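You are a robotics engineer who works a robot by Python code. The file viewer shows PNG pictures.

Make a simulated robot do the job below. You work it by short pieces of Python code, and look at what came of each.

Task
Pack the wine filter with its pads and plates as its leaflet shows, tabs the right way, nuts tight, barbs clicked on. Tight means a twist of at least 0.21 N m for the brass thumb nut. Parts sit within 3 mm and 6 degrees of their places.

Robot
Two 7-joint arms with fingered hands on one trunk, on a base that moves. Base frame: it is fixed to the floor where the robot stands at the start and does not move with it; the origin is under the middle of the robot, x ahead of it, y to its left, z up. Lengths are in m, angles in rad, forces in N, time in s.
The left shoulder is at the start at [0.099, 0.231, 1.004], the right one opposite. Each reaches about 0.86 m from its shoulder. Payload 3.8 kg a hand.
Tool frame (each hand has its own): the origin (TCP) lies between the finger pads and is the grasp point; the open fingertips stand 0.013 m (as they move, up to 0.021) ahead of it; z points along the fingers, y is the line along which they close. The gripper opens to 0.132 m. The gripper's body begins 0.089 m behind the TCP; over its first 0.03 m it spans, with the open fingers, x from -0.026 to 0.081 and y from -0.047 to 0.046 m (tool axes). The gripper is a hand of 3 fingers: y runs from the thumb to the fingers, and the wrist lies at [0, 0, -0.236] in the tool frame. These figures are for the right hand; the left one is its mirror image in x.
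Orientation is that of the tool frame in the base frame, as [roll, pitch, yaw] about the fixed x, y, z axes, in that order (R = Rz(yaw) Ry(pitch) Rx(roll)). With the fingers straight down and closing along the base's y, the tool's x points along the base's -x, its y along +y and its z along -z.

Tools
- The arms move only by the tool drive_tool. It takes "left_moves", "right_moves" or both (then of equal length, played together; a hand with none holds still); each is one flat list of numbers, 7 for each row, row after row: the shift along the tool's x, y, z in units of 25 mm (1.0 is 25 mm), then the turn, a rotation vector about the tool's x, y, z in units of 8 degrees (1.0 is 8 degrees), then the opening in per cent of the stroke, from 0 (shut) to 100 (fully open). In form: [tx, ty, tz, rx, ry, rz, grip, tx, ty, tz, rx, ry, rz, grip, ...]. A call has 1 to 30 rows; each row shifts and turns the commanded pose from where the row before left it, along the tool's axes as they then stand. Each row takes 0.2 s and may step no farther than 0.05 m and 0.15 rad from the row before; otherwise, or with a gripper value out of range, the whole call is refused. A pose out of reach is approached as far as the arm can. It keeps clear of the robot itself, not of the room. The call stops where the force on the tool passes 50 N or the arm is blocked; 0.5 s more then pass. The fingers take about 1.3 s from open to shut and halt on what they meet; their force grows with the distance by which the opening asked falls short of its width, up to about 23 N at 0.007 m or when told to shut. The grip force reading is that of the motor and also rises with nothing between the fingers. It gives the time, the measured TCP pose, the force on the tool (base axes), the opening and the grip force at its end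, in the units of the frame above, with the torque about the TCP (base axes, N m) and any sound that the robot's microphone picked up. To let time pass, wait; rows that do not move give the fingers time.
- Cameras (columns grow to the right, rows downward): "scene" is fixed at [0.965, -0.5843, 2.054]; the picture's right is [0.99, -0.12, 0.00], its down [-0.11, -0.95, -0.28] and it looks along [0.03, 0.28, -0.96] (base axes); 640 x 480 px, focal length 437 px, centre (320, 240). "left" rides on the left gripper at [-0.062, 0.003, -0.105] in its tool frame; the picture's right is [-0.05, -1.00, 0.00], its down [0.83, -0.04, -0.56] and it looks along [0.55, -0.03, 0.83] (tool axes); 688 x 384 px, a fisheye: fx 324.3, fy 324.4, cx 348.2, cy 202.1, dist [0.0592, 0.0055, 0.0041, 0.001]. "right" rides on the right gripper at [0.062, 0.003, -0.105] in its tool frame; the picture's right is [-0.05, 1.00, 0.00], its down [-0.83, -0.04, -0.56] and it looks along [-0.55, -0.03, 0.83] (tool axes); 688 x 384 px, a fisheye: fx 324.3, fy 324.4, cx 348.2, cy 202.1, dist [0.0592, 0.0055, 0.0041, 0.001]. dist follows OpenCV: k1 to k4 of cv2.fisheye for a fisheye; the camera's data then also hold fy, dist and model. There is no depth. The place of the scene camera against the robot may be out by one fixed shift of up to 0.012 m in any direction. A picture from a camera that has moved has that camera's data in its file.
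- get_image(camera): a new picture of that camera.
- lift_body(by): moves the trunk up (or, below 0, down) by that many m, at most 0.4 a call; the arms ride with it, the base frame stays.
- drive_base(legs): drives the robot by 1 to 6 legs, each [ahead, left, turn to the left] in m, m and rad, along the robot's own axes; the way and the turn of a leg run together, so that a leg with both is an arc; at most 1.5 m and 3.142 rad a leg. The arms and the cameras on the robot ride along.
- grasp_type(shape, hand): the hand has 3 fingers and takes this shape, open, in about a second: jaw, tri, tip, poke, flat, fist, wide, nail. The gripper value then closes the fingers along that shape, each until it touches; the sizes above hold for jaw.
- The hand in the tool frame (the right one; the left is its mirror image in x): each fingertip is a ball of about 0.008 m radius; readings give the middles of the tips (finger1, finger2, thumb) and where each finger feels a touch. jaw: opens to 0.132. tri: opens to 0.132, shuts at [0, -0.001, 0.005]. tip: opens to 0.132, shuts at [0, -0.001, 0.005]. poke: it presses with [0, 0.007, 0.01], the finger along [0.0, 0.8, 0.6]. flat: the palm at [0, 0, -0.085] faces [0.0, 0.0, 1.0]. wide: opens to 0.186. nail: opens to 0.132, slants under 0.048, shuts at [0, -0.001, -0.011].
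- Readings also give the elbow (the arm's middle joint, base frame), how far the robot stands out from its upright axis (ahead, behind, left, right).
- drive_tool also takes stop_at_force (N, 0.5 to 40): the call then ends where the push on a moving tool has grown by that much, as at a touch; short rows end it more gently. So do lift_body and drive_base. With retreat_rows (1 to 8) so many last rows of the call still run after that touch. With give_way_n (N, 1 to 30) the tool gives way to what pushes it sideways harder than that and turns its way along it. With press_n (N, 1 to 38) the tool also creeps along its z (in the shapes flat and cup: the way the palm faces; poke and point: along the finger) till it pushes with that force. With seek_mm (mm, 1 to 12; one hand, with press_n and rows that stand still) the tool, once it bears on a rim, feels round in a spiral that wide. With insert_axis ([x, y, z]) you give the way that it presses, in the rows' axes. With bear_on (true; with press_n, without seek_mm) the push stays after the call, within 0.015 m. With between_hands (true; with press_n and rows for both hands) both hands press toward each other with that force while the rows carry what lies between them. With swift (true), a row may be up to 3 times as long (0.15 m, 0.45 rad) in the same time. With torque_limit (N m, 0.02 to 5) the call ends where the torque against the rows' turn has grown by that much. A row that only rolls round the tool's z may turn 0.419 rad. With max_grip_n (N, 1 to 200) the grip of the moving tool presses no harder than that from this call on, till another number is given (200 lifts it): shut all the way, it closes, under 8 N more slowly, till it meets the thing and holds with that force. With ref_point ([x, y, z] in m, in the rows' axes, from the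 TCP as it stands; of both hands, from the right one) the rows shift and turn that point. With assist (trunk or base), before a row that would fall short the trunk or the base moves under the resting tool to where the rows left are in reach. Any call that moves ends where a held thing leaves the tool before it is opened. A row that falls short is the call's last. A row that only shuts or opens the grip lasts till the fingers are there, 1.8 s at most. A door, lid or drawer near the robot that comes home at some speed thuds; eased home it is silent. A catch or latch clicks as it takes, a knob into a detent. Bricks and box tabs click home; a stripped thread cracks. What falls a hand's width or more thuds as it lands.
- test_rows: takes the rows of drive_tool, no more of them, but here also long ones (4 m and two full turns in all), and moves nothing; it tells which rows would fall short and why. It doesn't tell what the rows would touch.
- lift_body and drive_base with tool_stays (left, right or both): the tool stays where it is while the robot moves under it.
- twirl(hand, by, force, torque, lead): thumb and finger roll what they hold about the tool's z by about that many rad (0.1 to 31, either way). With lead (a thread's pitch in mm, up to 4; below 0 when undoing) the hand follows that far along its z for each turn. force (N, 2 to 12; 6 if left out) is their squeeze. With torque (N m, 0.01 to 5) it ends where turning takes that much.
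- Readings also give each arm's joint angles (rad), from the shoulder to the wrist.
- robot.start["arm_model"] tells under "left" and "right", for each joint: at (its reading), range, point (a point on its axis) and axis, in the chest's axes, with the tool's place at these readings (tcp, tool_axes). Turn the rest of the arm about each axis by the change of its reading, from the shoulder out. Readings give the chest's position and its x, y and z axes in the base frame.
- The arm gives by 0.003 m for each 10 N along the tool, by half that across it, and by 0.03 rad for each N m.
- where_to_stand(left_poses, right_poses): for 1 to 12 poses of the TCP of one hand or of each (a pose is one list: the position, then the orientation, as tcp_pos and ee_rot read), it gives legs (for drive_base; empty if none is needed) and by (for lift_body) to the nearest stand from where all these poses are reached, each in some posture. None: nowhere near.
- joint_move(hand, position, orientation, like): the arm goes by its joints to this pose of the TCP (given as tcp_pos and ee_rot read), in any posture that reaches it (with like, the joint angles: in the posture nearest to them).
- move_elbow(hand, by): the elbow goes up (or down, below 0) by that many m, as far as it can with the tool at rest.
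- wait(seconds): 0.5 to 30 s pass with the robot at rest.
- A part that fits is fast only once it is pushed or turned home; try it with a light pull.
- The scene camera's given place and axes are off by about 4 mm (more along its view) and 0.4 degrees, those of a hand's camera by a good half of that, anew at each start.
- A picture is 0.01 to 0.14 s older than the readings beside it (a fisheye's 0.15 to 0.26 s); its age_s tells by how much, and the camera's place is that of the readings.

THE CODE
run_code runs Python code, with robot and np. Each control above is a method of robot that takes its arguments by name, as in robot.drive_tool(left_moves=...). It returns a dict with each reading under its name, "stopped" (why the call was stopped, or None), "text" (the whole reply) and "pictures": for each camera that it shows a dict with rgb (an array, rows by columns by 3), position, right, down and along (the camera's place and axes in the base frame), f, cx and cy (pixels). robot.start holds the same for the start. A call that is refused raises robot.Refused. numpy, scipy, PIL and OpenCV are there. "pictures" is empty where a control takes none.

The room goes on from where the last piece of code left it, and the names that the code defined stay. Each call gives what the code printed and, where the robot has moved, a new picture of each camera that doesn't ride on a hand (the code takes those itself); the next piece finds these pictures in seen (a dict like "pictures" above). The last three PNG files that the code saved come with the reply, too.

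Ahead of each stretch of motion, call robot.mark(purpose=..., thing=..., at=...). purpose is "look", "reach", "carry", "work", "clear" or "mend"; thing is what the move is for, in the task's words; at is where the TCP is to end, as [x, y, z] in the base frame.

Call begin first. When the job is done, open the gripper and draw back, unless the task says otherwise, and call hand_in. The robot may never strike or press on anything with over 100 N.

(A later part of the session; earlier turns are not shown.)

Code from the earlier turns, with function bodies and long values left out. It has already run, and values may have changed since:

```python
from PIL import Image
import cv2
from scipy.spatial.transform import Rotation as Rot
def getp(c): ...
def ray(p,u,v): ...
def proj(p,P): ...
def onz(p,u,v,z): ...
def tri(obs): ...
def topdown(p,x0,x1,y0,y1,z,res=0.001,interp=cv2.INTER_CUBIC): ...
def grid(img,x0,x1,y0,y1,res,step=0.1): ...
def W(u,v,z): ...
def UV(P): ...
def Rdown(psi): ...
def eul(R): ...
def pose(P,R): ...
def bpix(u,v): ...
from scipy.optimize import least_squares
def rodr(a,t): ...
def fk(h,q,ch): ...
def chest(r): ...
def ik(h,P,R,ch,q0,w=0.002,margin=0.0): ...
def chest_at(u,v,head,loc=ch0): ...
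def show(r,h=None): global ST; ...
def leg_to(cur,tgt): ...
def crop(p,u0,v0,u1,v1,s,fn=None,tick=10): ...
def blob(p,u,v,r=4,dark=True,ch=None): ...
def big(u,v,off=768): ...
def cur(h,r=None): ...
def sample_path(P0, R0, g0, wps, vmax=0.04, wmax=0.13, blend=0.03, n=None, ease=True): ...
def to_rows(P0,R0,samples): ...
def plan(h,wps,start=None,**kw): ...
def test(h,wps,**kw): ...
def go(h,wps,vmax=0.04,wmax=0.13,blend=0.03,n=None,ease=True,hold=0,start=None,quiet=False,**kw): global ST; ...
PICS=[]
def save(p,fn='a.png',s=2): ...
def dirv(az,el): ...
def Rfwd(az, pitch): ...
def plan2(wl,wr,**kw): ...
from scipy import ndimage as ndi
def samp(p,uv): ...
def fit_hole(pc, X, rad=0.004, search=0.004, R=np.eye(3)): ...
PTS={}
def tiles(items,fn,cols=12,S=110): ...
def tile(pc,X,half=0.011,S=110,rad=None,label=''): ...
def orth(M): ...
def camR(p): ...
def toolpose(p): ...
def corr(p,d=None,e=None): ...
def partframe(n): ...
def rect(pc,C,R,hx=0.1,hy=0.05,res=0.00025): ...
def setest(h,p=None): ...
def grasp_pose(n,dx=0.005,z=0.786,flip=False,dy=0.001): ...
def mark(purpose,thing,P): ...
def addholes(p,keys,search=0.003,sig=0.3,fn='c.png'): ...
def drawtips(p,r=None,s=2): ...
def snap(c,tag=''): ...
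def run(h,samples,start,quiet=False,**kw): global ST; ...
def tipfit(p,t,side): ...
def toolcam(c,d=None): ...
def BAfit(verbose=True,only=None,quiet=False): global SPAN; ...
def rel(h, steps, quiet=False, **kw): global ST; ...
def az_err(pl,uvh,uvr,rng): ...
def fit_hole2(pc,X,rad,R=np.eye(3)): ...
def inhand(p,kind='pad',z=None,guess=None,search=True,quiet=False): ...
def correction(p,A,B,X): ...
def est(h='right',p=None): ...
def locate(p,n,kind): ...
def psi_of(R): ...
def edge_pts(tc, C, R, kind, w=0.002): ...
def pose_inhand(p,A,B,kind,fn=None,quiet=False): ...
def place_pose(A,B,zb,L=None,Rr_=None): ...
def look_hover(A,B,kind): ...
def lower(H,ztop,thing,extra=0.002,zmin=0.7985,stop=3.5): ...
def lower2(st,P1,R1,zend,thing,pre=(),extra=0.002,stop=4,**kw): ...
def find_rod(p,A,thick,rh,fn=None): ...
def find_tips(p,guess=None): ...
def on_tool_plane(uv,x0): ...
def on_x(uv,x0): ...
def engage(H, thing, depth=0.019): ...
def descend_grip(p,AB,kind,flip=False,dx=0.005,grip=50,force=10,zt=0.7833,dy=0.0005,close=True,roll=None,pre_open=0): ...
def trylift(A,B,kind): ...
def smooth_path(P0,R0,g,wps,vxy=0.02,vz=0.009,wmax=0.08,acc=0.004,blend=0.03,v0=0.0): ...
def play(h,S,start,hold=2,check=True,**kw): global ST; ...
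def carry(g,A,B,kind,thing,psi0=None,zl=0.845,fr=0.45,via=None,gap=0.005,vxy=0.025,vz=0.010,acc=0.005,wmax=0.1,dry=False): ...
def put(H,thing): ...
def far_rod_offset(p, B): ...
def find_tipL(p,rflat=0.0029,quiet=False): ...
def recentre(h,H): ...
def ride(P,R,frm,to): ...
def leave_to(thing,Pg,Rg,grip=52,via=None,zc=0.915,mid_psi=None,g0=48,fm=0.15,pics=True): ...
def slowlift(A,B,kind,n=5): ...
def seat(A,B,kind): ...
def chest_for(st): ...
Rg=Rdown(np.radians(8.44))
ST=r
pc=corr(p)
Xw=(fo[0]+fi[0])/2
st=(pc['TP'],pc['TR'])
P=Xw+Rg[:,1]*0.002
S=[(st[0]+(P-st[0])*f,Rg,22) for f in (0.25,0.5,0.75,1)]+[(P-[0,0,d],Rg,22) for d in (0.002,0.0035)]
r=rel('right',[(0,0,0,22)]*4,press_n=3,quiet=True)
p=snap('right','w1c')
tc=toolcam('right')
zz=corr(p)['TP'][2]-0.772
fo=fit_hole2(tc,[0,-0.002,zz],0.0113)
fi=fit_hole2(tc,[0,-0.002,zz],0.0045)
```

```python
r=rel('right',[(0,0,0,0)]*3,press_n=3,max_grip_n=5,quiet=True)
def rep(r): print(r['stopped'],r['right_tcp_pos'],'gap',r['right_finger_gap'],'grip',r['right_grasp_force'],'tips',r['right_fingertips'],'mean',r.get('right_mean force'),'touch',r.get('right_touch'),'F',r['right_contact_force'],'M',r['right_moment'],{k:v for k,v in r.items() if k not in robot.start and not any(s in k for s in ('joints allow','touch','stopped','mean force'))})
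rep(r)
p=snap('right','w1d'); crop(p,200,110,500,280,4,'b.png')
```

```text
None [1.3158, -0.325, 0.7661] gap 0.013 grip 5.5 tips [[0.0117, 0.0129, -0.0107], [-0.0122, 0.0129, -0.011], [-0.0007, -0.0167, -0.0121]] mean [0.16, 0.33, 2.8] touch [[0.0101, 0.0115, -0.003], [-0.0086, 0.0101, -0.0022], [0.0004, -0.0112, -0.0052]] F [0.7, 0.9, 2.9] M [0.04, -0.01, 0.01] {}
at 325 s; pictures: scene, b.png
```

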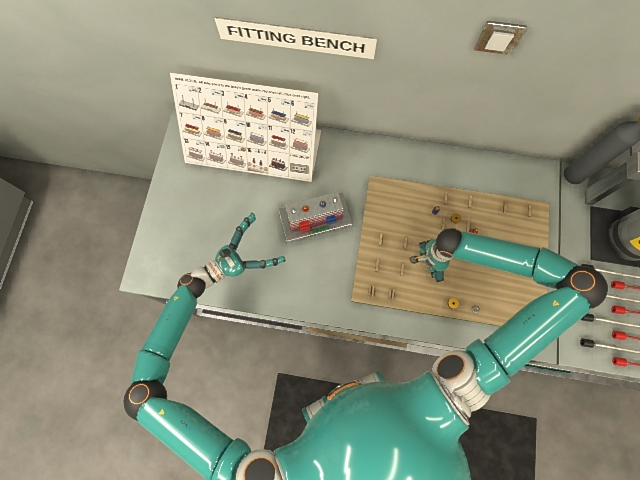

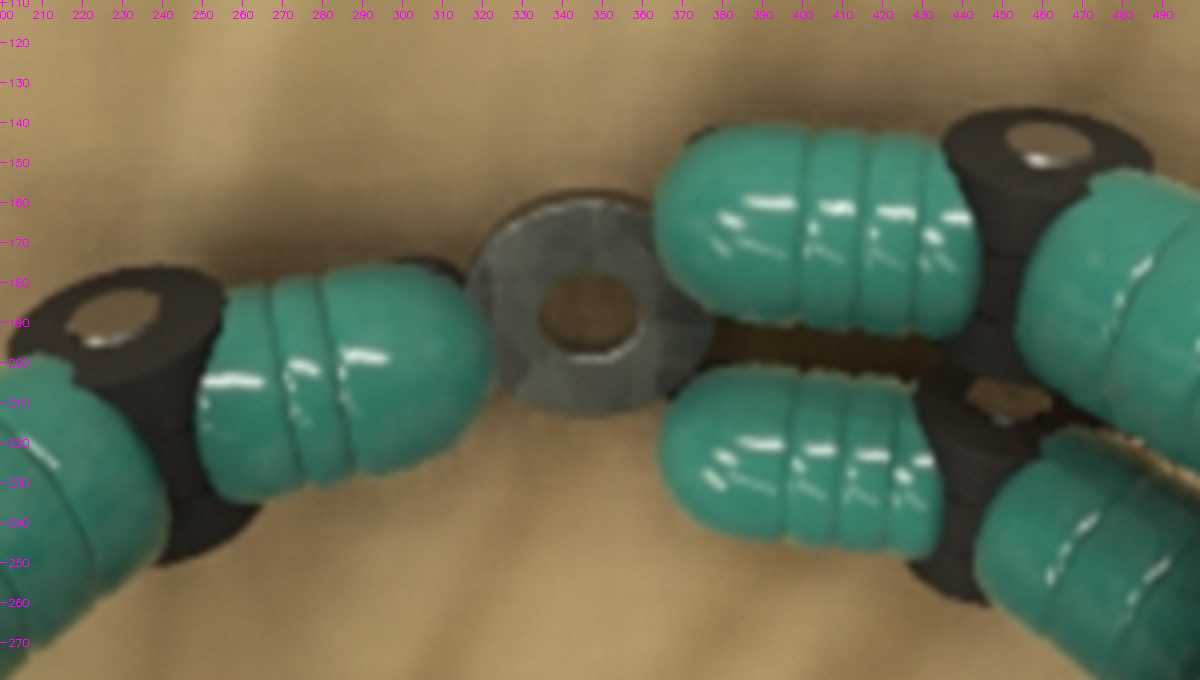

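```python
mark('carry','washer',[PTS['tipL'][0],PTS['tipL'][1],0.895])
r=rel('right',[(0,0,-d,0) for d in (0.003,0.006,0.008,0.008,0.005,0,0)],quiet=True); rep(r)
def ring_fit(p,C0,ro,ri,R0=np.eye(3),free_tilt=True,fn=None,mask=None,cam=None):
    # pose of a ring's top face from its outer and inner edge (tool frame)
    tc=toolcam('right') if cam is None else dict(cam); tc['rgb']=p['rgb']; C=np.array(C0,float); R=R0.copy(); c=tc['position']
    rgb=p['rgb'].astype(float); teal=(rgb[...,1]>rgb[...,0]*1.35+5); teal=ndi.binary_dilation(teal,iterations=3)
    ang=np.linspace(0,2*np.pi,60,endpoint=False)
    for w in (0.002,0.001,0.0007):
        E=[]
        for rad in (ro,ri):
            for a in ang:
                d=R[:,0]*np.cos(a)+R[:,1]*np.sin(a); tt=np.arange(-w,w+1e-9,0.00004); uv=proj(tc,C+np.outer(rad+tt,d))
                if teal[np.clip(uv[:,1].round().astype(int),0,383),np.clip(uv[:,0].round().astype(int),0,687)].any(): continue
                tow=np.cos(a)  # +x faces the camera
                if rad==ro and tow>0.35: continue
                if rad==ri and tow<-0.35 and w<0.0015: pass
                s=ndi.gaussian_filter1d(samp(tc,uv),3,axis=0); g=np.linalg.norm(np.gradient(s,axis=0),axis=1); j=g[3:-3].argmax()+3
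                if g[j]<0.3 or j<=3 or j>=len(g)-4: continue
                E.append((uv[j],rad))
        D=np.array([ray(tc,*e[0]) for e in E]); RA=np.array([e[1] for e in E])
        def f(x):
            Rn=Rot.from_rotvec([x[3],x[4],0]).as_matrix()@R; Cn=C+x[:3]; n=Rn[:,2]
            Y=c+D*(((Cn-c)@n)/(D@n))[:,None]
            return np.r_[(np.linalg.norm(Y-Cn,axis=1)-RA)/0.0001,(Cn[2]-C0[2])/0.0003,n[0]/(0.05 if free_tilt else 0.001),n[1]/(0.02 if free_tilt else 0.001)]
        s=least_squares(f,np.zeros(5),loss='soft_l1',x_scale=0.001); R=Rot.from_rotvec([s.x[3],s.x[4],0]).as_matrix()@R; C=C+s.x[:3]
    print('ring',np.round(C*1000,2),'normal',np.round(R[:,2],3),'n',len(E),'res',round(float(np.median(np.abs(s.fun))),2))
    if fn:
        u,v=proj(tc,C); u0,v0=int(u)-55,int(v)-45; im=crop(p,u0,v0,u0+110,v0+90,9)
        for rad in (ro,ri):
            for q in proj(tc,C+rad*(np.outer(np.cos(ang),R[:,0])+np.outer(np.sin(ang),R[:,1]))): cv2.circle(im,(int((q[0]-u0+.5)*9),int((q[1]-v0+.5)*9)),1,(0,255,255),-1)
        for e in E: cv2.circle(im,(int((e[0][0]-u0+.5)*9),int((e[0][1]-v0+.5)*9)),1,(255,0,0),-1)
        Image.fromarray(im).save(fn)
    return C,R
C0_,R0_=ring_fit(p,[0,0,-0.0052],0.0113,0.0045,fn='a.png')
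p2=snap('right','w1e'); Cw,Rw=ring_fit(p2,[0,0,-0.0052],0.0113,0.0045,fn='b.png')
```

```text
None [1.3161, -0.3257, 0.7944] gap 0.0109 grip 5.0 tips [[0.0117, 0.0129, -0.0107], [-0.0117, 0.0132, -0.0093], [-0.0007, -0.0167, -0.0121]] mean [0.18, -0.36, 0.12] touch [[0.0067, 0.0086, -0.0032], [-0.0067, 0.0077, -0.0027], [0.0017, -0.0102, -0.0039]] F [-1.3, 0.0, -0.5] M [-0.02, -0.03, -0.03] {}
ring [-0.65 -0.11 -4.92] normal [-0.014  0.004  1.   ] n 78 res 1.05
ring [-0.95 -0.49 -3.27] normal [-0.009  0.037  0.999] n 77 res 1.35
at 326 s; pictures: scene, a.png, b.png
```

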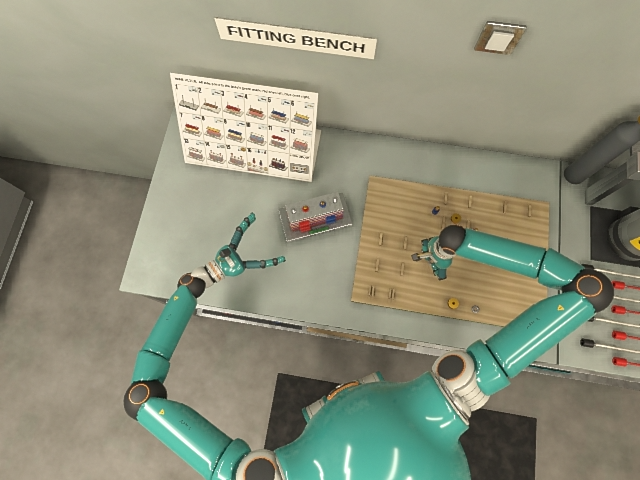

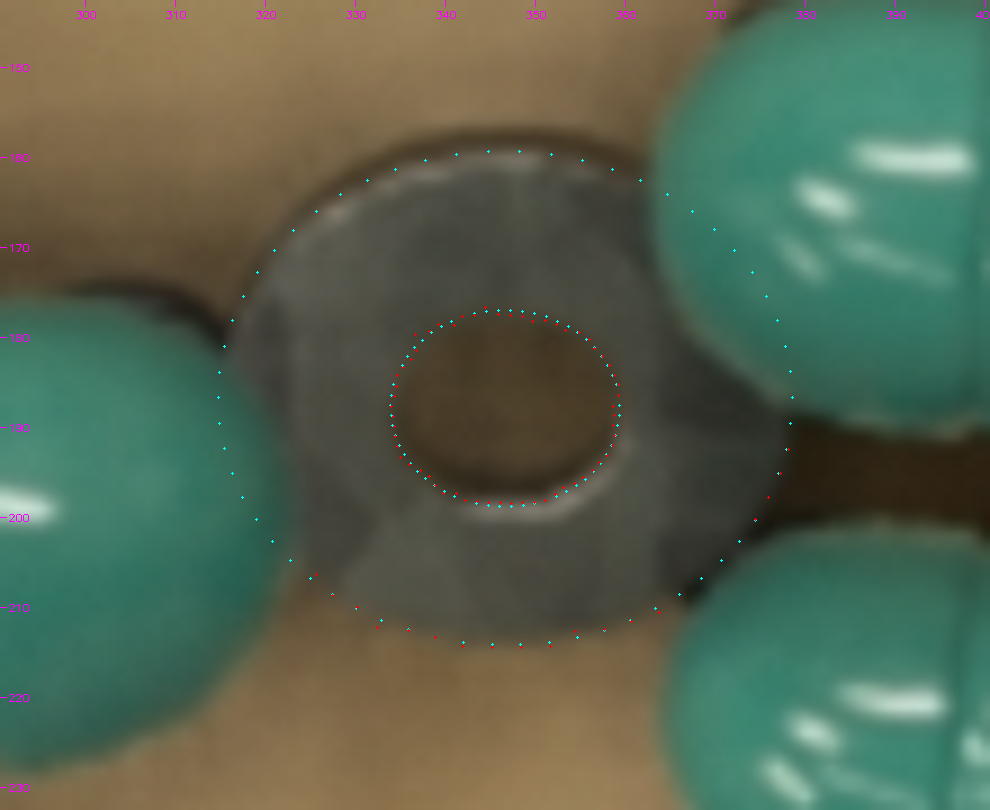

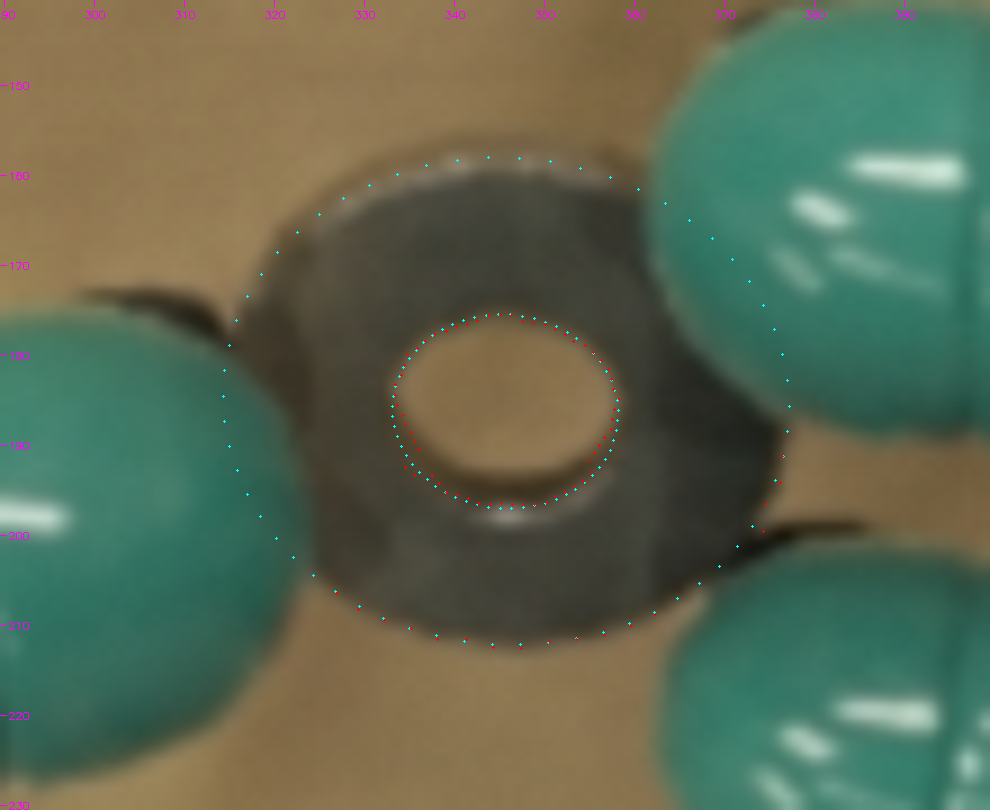

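```python
Cw=np.array([-0.0007,-0.0005,-0.0042])
def carry_small(Ct,zb,tip,thing,gap=0.004,via=None,zl=None,vxy=0.036,vz=0.018,acc=0.008,R1=None,zt=0.925,g=0):
    # Ct: hole centre in tool; zb: tool z of the part's underside
    P0,R0=est(); R1=Rdown(np.radians(8.44)) if R1 is None else R1
    Pp=tip-R1@np.r_[Ct[:2],zb]+[0,0,gap]
    d=Pp-P0; d[2]=0; L=np.linalg.norm(d); far=np.linalg.norm((PTS['tipR']-Pp)[:2])+0.07
    f=max((L-far)/L,0.3); M=P0+d*f; zt=max(zt,Pp[2]+0.02); M[2]=zt
    ps0=psi_of(R0); ps1=psi_of(R1)
    wps=([(np.r_[P0[:2],zl],R0,g)] if zl else [])+(via or [])+[(M,Rdown(ps0+(ps1-ps0)*f),g),(np.r_[Pp[:2],zt],R1,g),(Pp,R1,g)]
    S=smooth_path(P0,R0,g,wps,vxy=vxy,vz=vz,acc=acc,wmax=0.12,blend=0.022)
    mark('carry',thing,Pp)
    return play('right',S,(P0,R0))
r=carry_small(Cw,-0.0022,PTS['tipL']+[0.0002,0.0005,0],'washer')
h=snap('right','whover'); l=snap('left','whover')
Cw2,Rw2=ring_fit(h,Cw,0.0113,0.0045,fn='a.png'); crop(l,260,20,370,110,9,'b.png')
```

```text
21 rows stopped in row 8 (right hand): the held thing left the tool; the commanded pose is now the measured one [1.2029, -0.2697, 0.8638] 0.0001 1.0 None [1.503, 1.529, -0.857, 2.011, 1.669, -1.627, 1.059]
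ring [-1.78 -2.64 -4.32] normal [0.014 0.017 1.   ] n 39 res 2.2
at 328 s; pictures: scene, a.png, b.png
```

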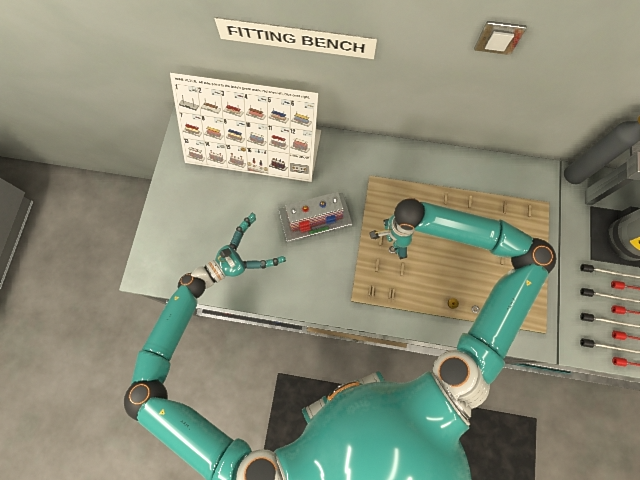

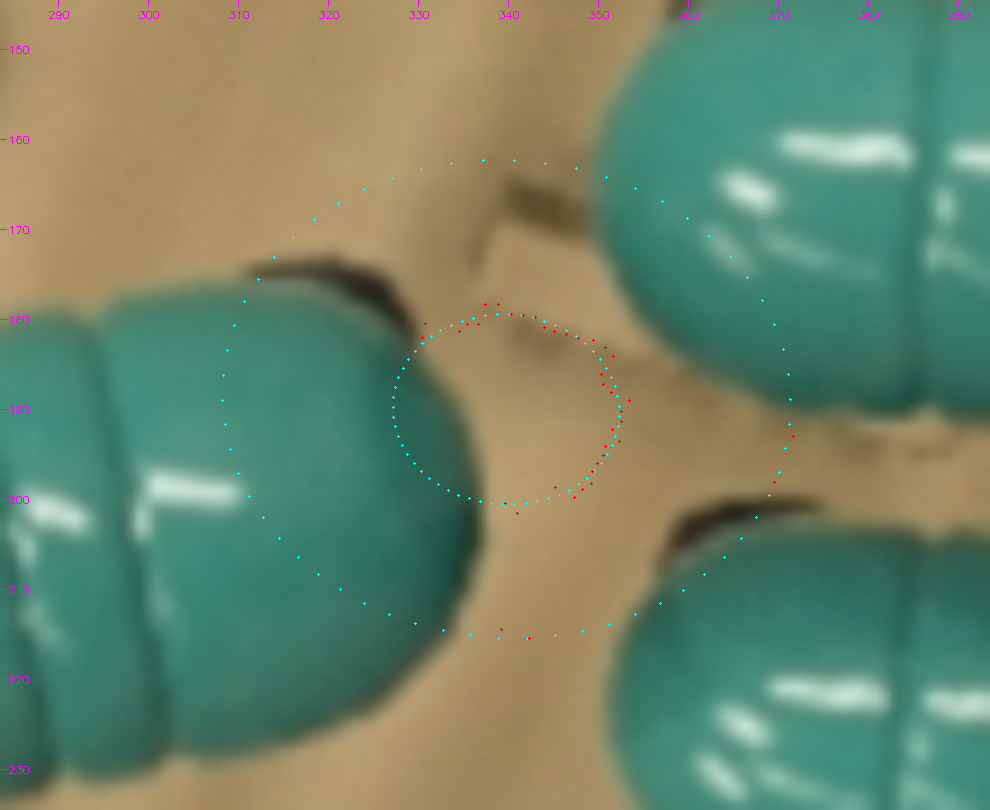

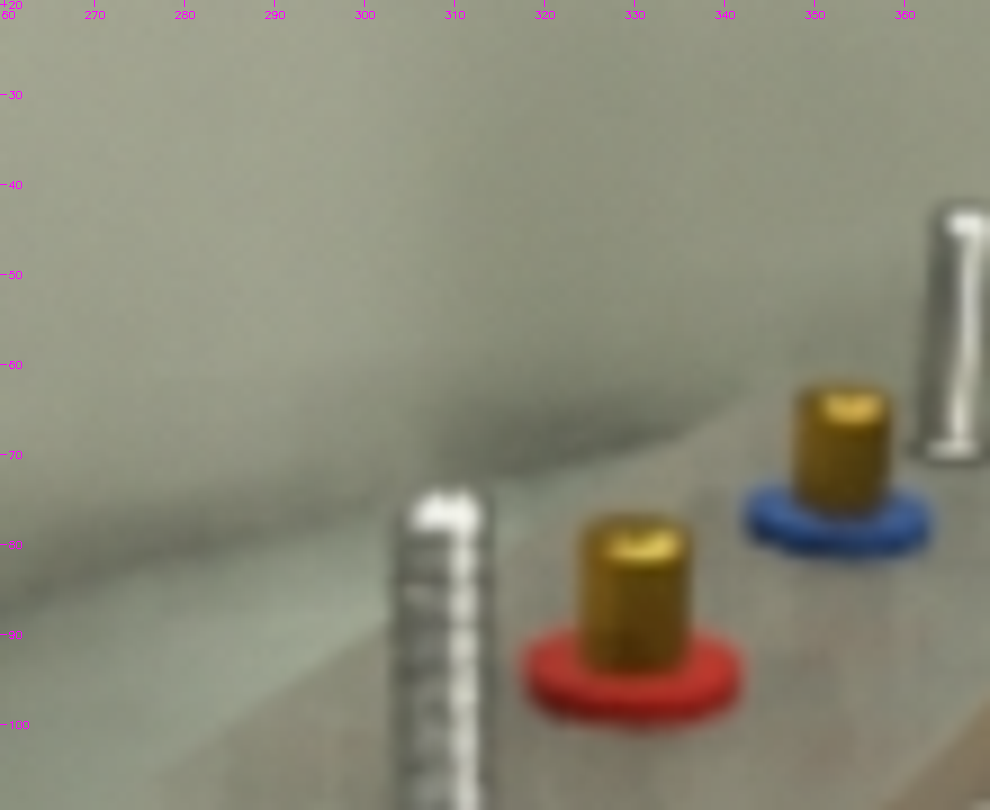

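```python
print(ST['text'][-900:]); print([k for k in ST if 'sound' in k or 'hear' in k])
h=snap('right','lost'); save(h,'a.png'); s=snap('scene','s'); crop(s,330,160,570,350,5,'b.png',tick=20); l=snap('left','x'); save(l,'c.png')
```

```text
5]
left_elbow: [0.547, -0.6055, 1.0019]
right_tcp_pos: [1.2029, -0.2697, 0.8638]
right_ee_rot: [-3.14, 0.004, -3.001]
right_contact_force: [-0.4, -0.4, -0.7]
right_moment: [-0.04, -0.03, 0.0]
right_finger_gap: 0.0001
right_grasp_force: 1.0
right_shape: nail
right_fingertips: [[0.012, 0.0059, -0.0109], [-0.0122, 0.0063, -0.0115], [0.0, -0.0087, -0.0117]]
right_joint angles: [1.503, 1.529, -0.857, 2.011, 1.669, -1.627, 1.059]
right_elbow: [1.4691, -0.4051, 1.0808]
right joints allow a turn about the tool's z of: [1.92, -4.014]
trunk travel left (down, up): [-0.361, 0.12]
robot x, y, heading: [1.062, -0.8067, 1.897]
stands out: [0.705, 0.28, 0.49, 0.585]
chest position: [1.0439, -0.7644, 1.0603]
chest axes: [[-0.2822, 0.836, -0.4707], [-0.9475, -0.3197, 0.0003], [-0.1503, 0.4461, 0.8823]]
stopped in row 8 (right hand): the held thing left the tool; the commanded pose is now the measured one
[]
at 328 s; pictures: a.png, b.png, c.png
```

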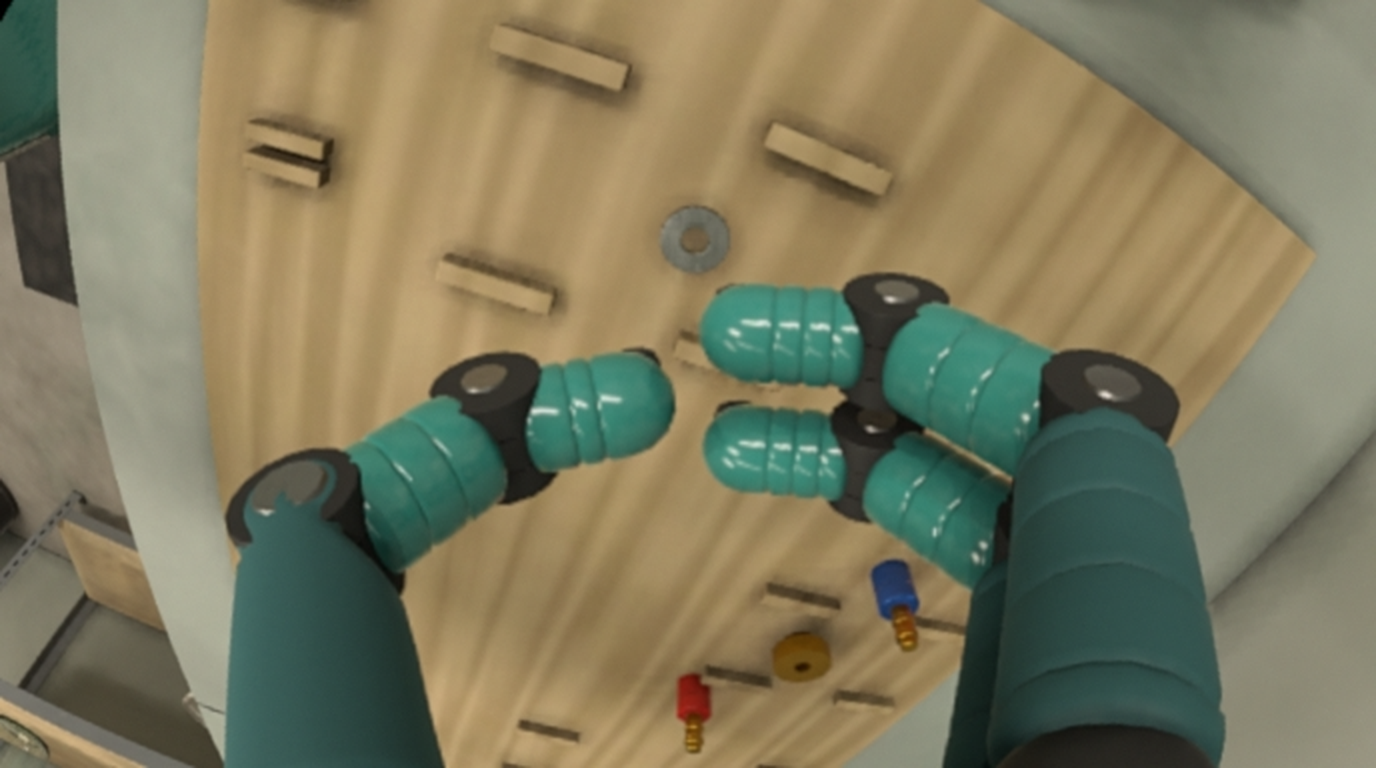

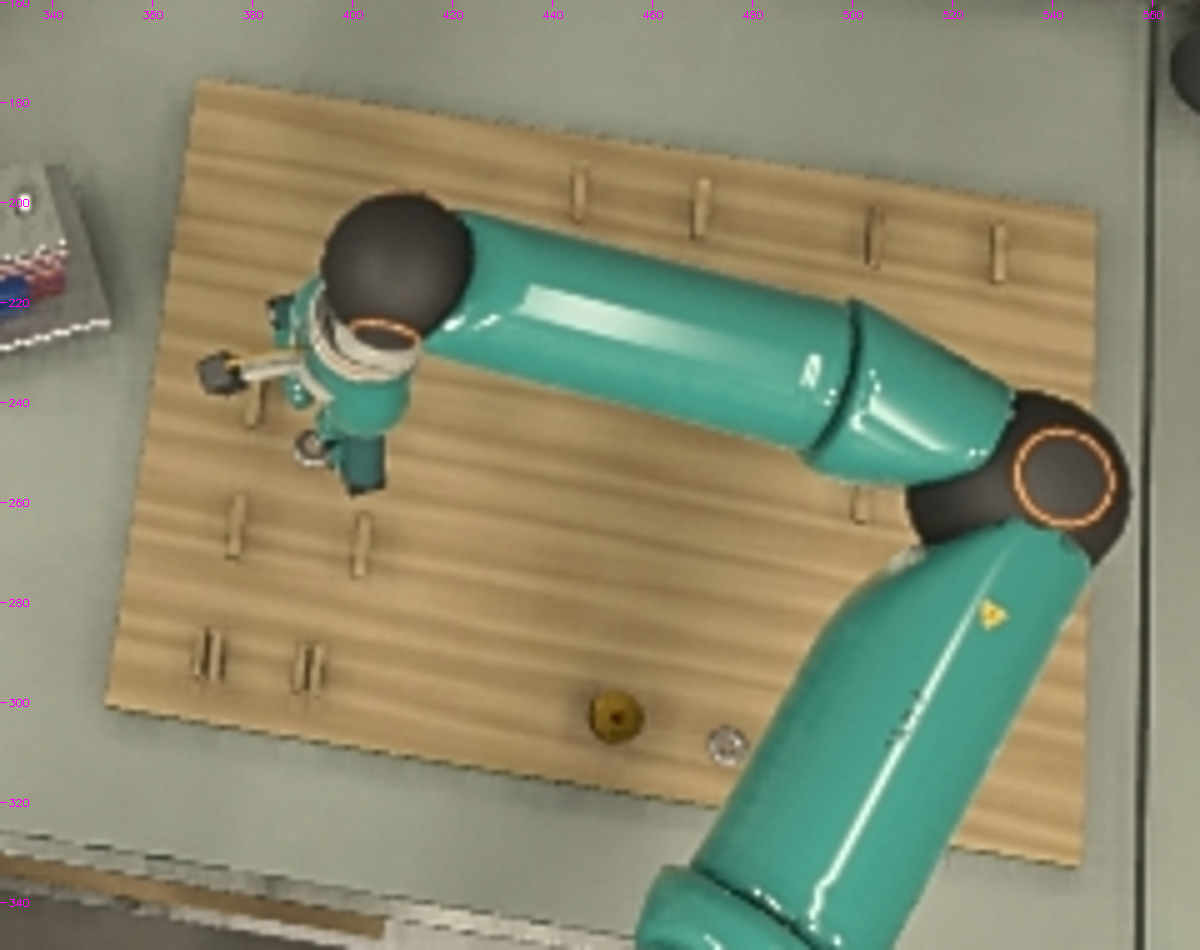

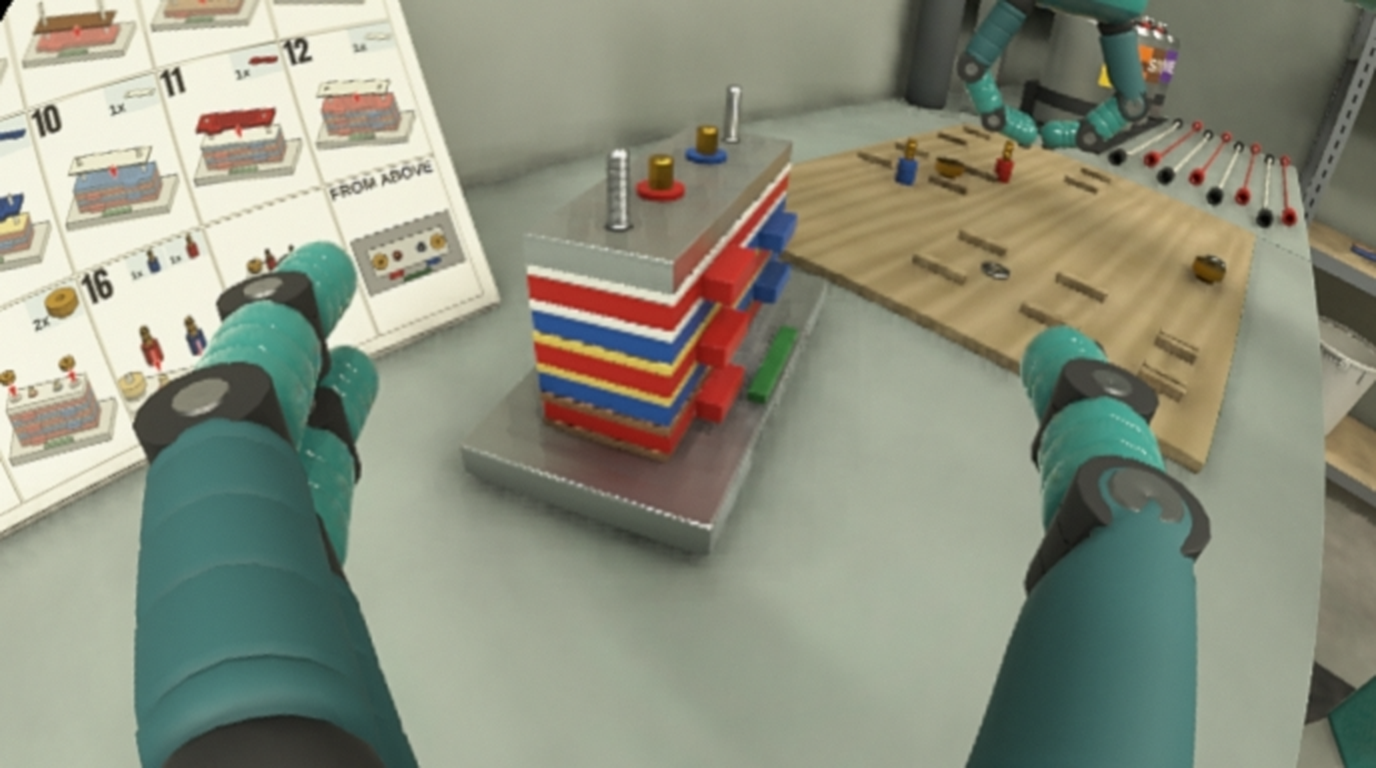

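```python
pc=corr(h); X0=onz(pc,*big(695,239,0),0.771)
fo=fit_hole2(pc,X0,0.0113); fi=fit_hole2(pc,X0,0.0045); print(fo,fi); Xw=(fo[0]+fi[0])/2
for nm,ends in {'r1':((772,137),(888,185)),'r2':((496,40),(625,78)),'r3':((440,270),(550,303)),'r4':((678,352),(775,382))}.items():
    print(nm,[np.round((onz(pc,*big(u,v,0),0.778)-Xw)[:2]*1000) for u,v in ends])
crop(l,470,10,590,90,10,'a.png')
crop(p2,270,130,430,260,7,'b.png')
crop([q for q in PICS if q['tag']=='w1d'][-1],270,130,430,260,7,'c.png')
```

```text
(array([ 1.2137, -0.2697,  0.771 ]), np.float64(0.011550807243535768), np.float64(0.1651373135463227), 48) (array([ 1.2138, -0.2698,  0.771 ]), np.float64(0.004803671219833578), np.float64(0.15672071365469387), 48)
r1 [array([-36.,  19.]), array([-26.,  56.])]
r2 [array([-59., -60.]), array([-49., -23.])]
r3 [array([ 13., -81.]), array([ 22., -45.])]
r4 [array([37., -2.]), array([46., 32.])]
at 328 s; pictures: a.png, b.png, c.png
```

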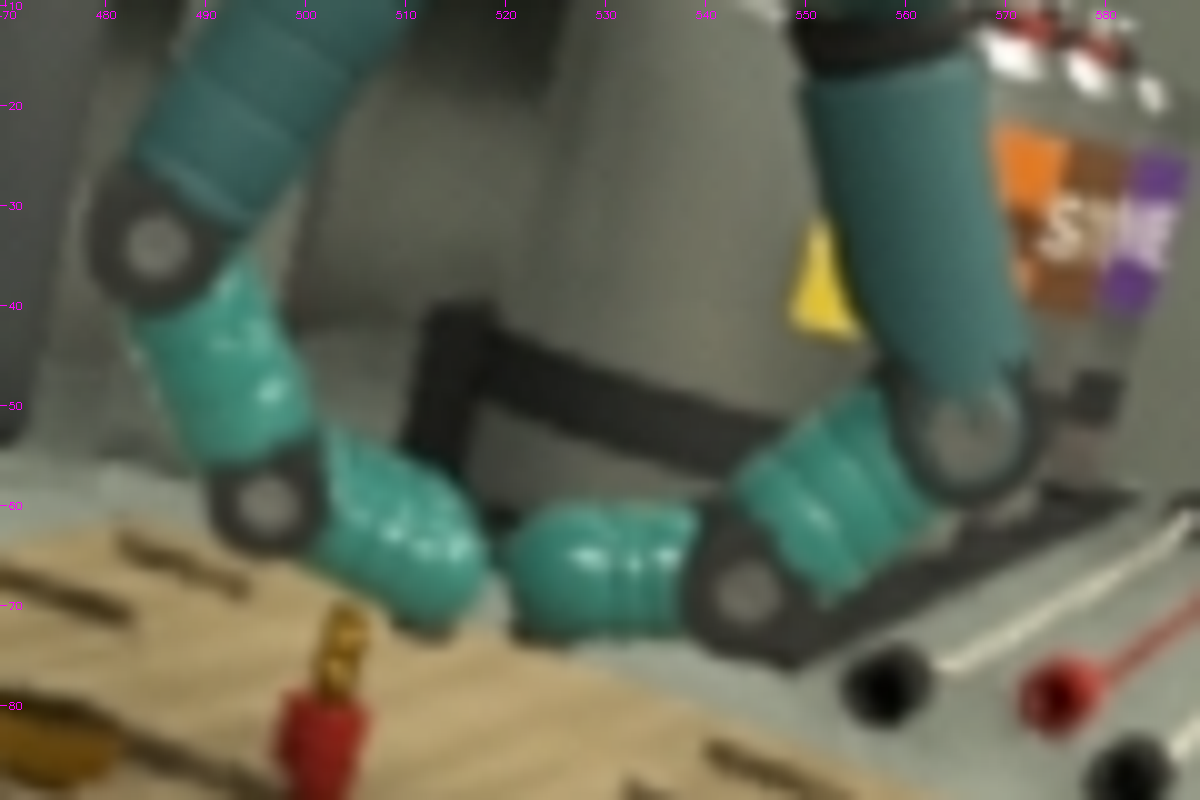

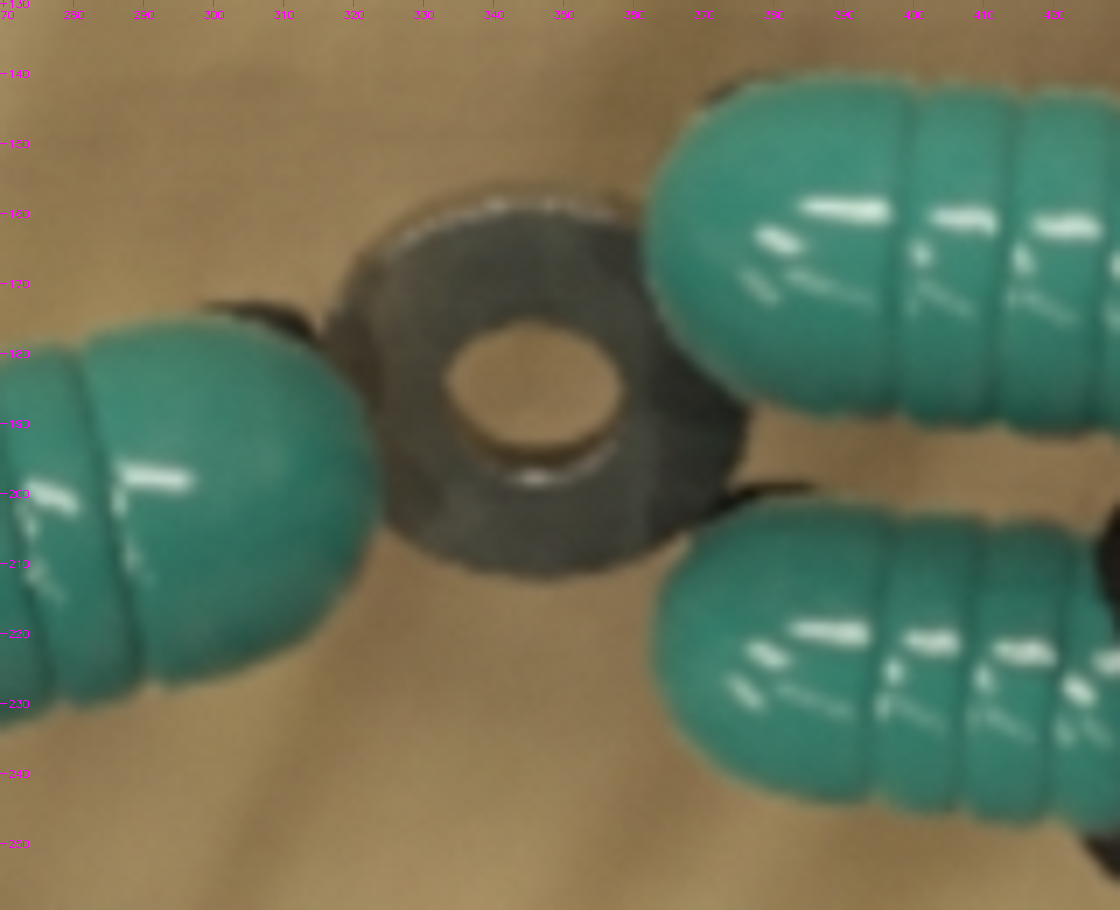

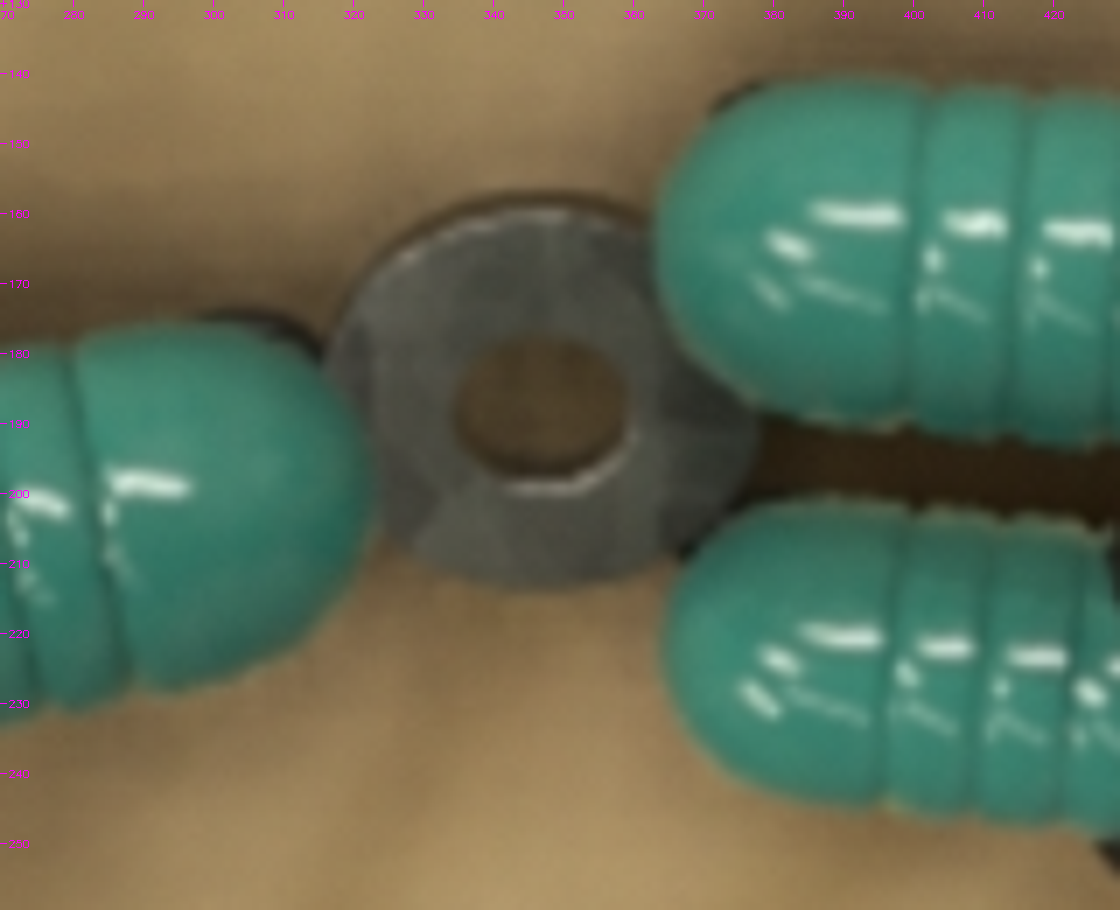

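```python
PTS['w1']=Xw
def to_washer(Xw,psi,zpre=0.782,g_open=22):
    P0,R0=est(); R=Rdown(psi); P=np.r_[Xw[:2],zpre]
    S=smooth_path(P0,R0,g_open,[(P,R,g_open)],vxy=0.03,vz=0.02,acc=0.008,wmax=0.12)
    return play('right',S,(P0,R0))
mark('mend','washer',np.r_[Xw[:2],0.766])
r=to_washer(Xw,np.radians(-12))
p=snap('right','w1f'); pc=corr(p)
fo=fit_hole2(pc,Xw,0.0113); fi=fit_hole2(pc,Xw,0.0045); Xw=(fo[0]+fi[0])/2; print(Xw-pc['TP'])
Rg=Rdown(np.radians(-12)); st=(pc['TP'],pc['TR']); P=Xw+Rg[:,1]*0.0003; P[2]=0.7695
S=[(st[0]+(P-st[0])*f,Rg,22) for f in (0.35,0.7,1)]+[(P-[0,0,d],Rg,22) for d in (0.0015,0.003)]
r=run('right',S,st,stop_at_force=2.5,quiet=True); rep(r)
r=rel('right',[(0,0,0,22)]*3,press_n=4,quiet=True); rep(r)
p=snap('right','w1g'); save(p,'a.png'); C_,R_=ring_fit(p,[0,0,-0.005],0.0113,0.0045,free_tilt=False)
```

```text
9 rows None [1.2121, -0.2704, 0.7819] 0.0289 0.1 [0.32, 0.23, 0.15] [1.339, 1.504, -0.918, 2.012, 1.527, -1.454, 1.389]
[ 0.0002  0.0011 -0.0108]
None [1.2136, -0.269, 0.7656] gap 0.0289 grip 0.0 tips [[0.0119, 0.0223, -0.011], [-0.0118, 0.0233, -0.0103], [0.0006, -0.0234, -0.0112]] mean None touch None F [0.7, 0.0, -0.5] M [-0.04, -0.01, -0.01] {}
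None [1.2124, -0.2675, 0.766] gap 0.0292 grip 0.2 tips [[0.0119, 0.0223, -0.011], [-0.0118, 0.0233, -0.0103], [0.0006, -0.0234, -0.0112]] mean [0.36, 0.31, 2.92] touch [[0.011, 0.0182, -0.0035], [-0.0117, 0.0181, -0.0034], [0.0005, -0.0235, -0.0029]] F [0.5, -0.3, 6.3] M [0.05, -0.03, 0.01] {}
ring [ 0.66 -1.12 -5.99] normal [-0.  0.  1.] n 97 res 1.39
at 332 s; pictures: scene, a.png
```

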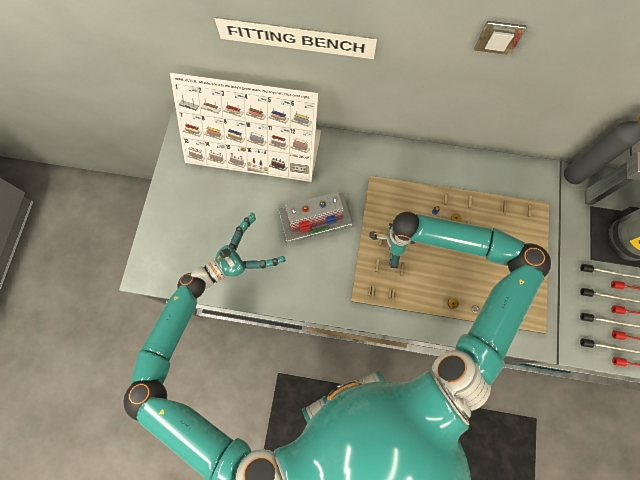

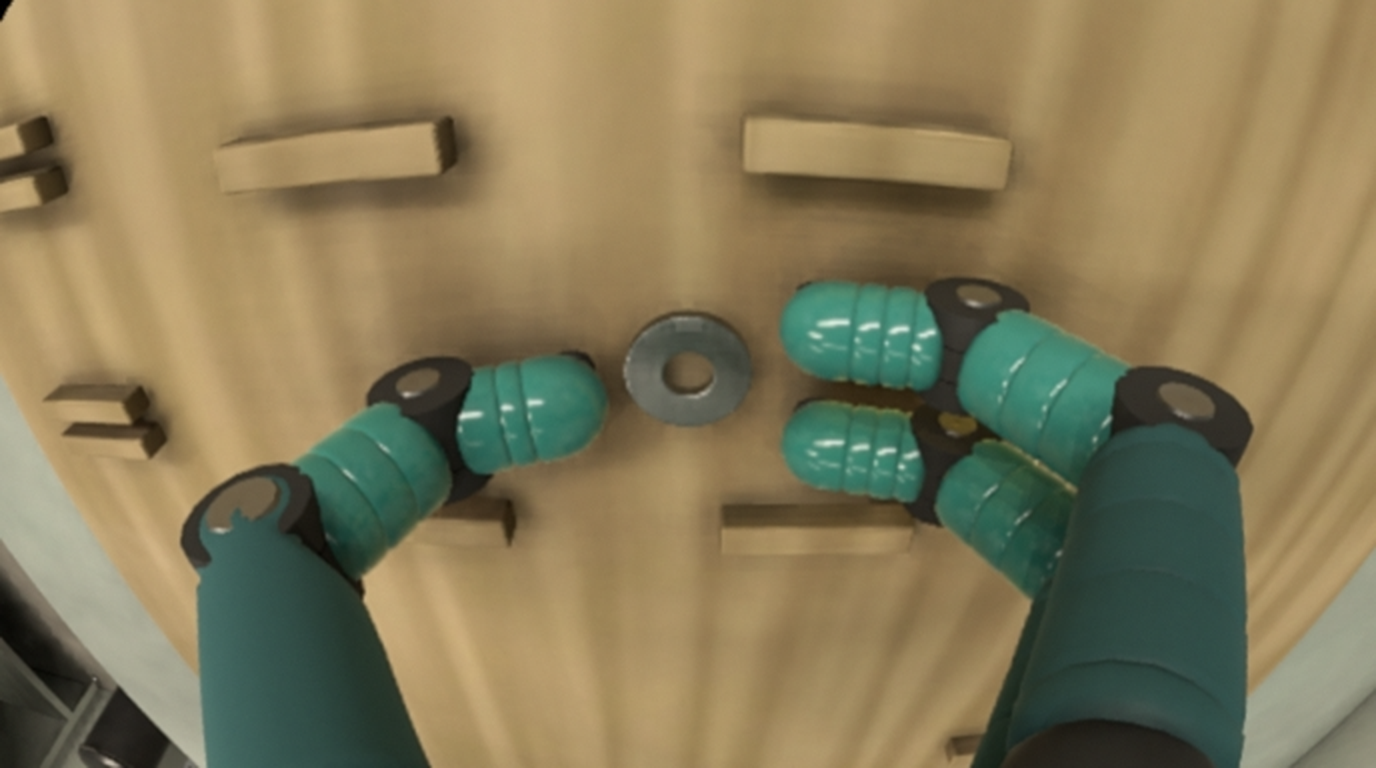

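```python
r=rel('right',[(0,0,0,0)]*3,press_n=5,max_grip_n=11,quiet=True); rep(r)
p=snap('right','w1h'); C_,R_=ring_fit(p,[0,0,-0.006],0.0113,0.0045); crop(p,270,130,430,260,7,'a.png')
```

```text
None [1.2138, -0.2666, 0.7663] gap 0.0125 grip 4.7 tips [[0.0123, 0.0131, -0.0111], [-0.0124, 0.0117, -0.0097], [0.0001, -0.0166, -0.0122]] mean [0.23, -0.13, 4.49] touch [None, [-0.0096, 0.0098, -0.0027], [-0.0005, -0.0115, -0.0043]] F [-0.2, 2.7, 3.8] M [0.01, -0.02, 0.03] {}
ring [ 0.08 -0.17 -5.86] normal [-0.032  0.017  0.999] n 78 res 1.08
at 333 s; pictures: scene, a.png
```

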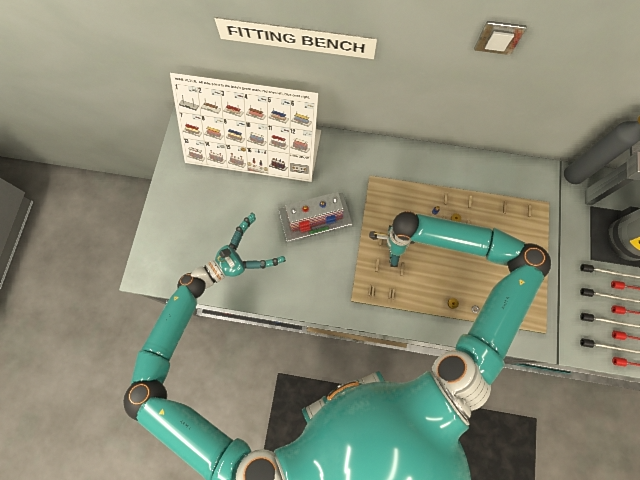

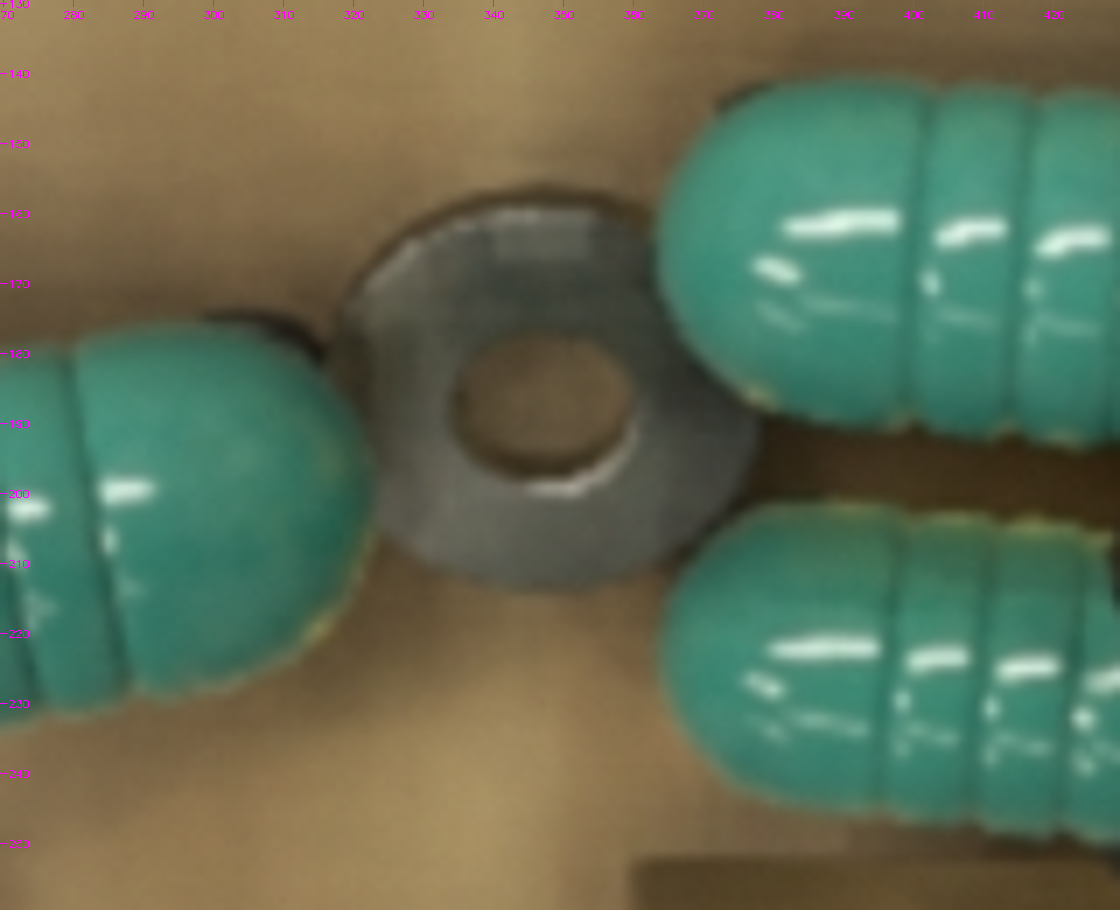

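```python
r=rel('right',[(0,0,0,0)]*4,press_n=4,quiet=True); rep(r)
p=snap('right','w1h'); C_,R_=ring_fit(p,[0,0,-0.006],0.0113,0.0045); crop(p,270,130,430,260,7,'a.png')
```

```text
None [1.2136, -0.2671, 0.7658] gap 0.0125 grip 10.8 tips [[0.0113, 0.014, -0.0108], [-0.0121, 0.013, -0.0109], [0.0006, -0.0162, -0.0117]] mean [0.4, 0.41, 4.65] touch [[0.0066, 0.0095, -0.0037], [-0.0075, 0.0094, -0.0042], [-0.001, -0.0103, -0.005]] F [-0.3, -0.5, 4.9] M [-0.01, -0.02, 0.04] {}
ring [ 0.32 -0.24 -6.1 ] normal [0.016 0.01  1.   ] n 76 res 1.05
at 335 s; pictures: scene, a.png
```

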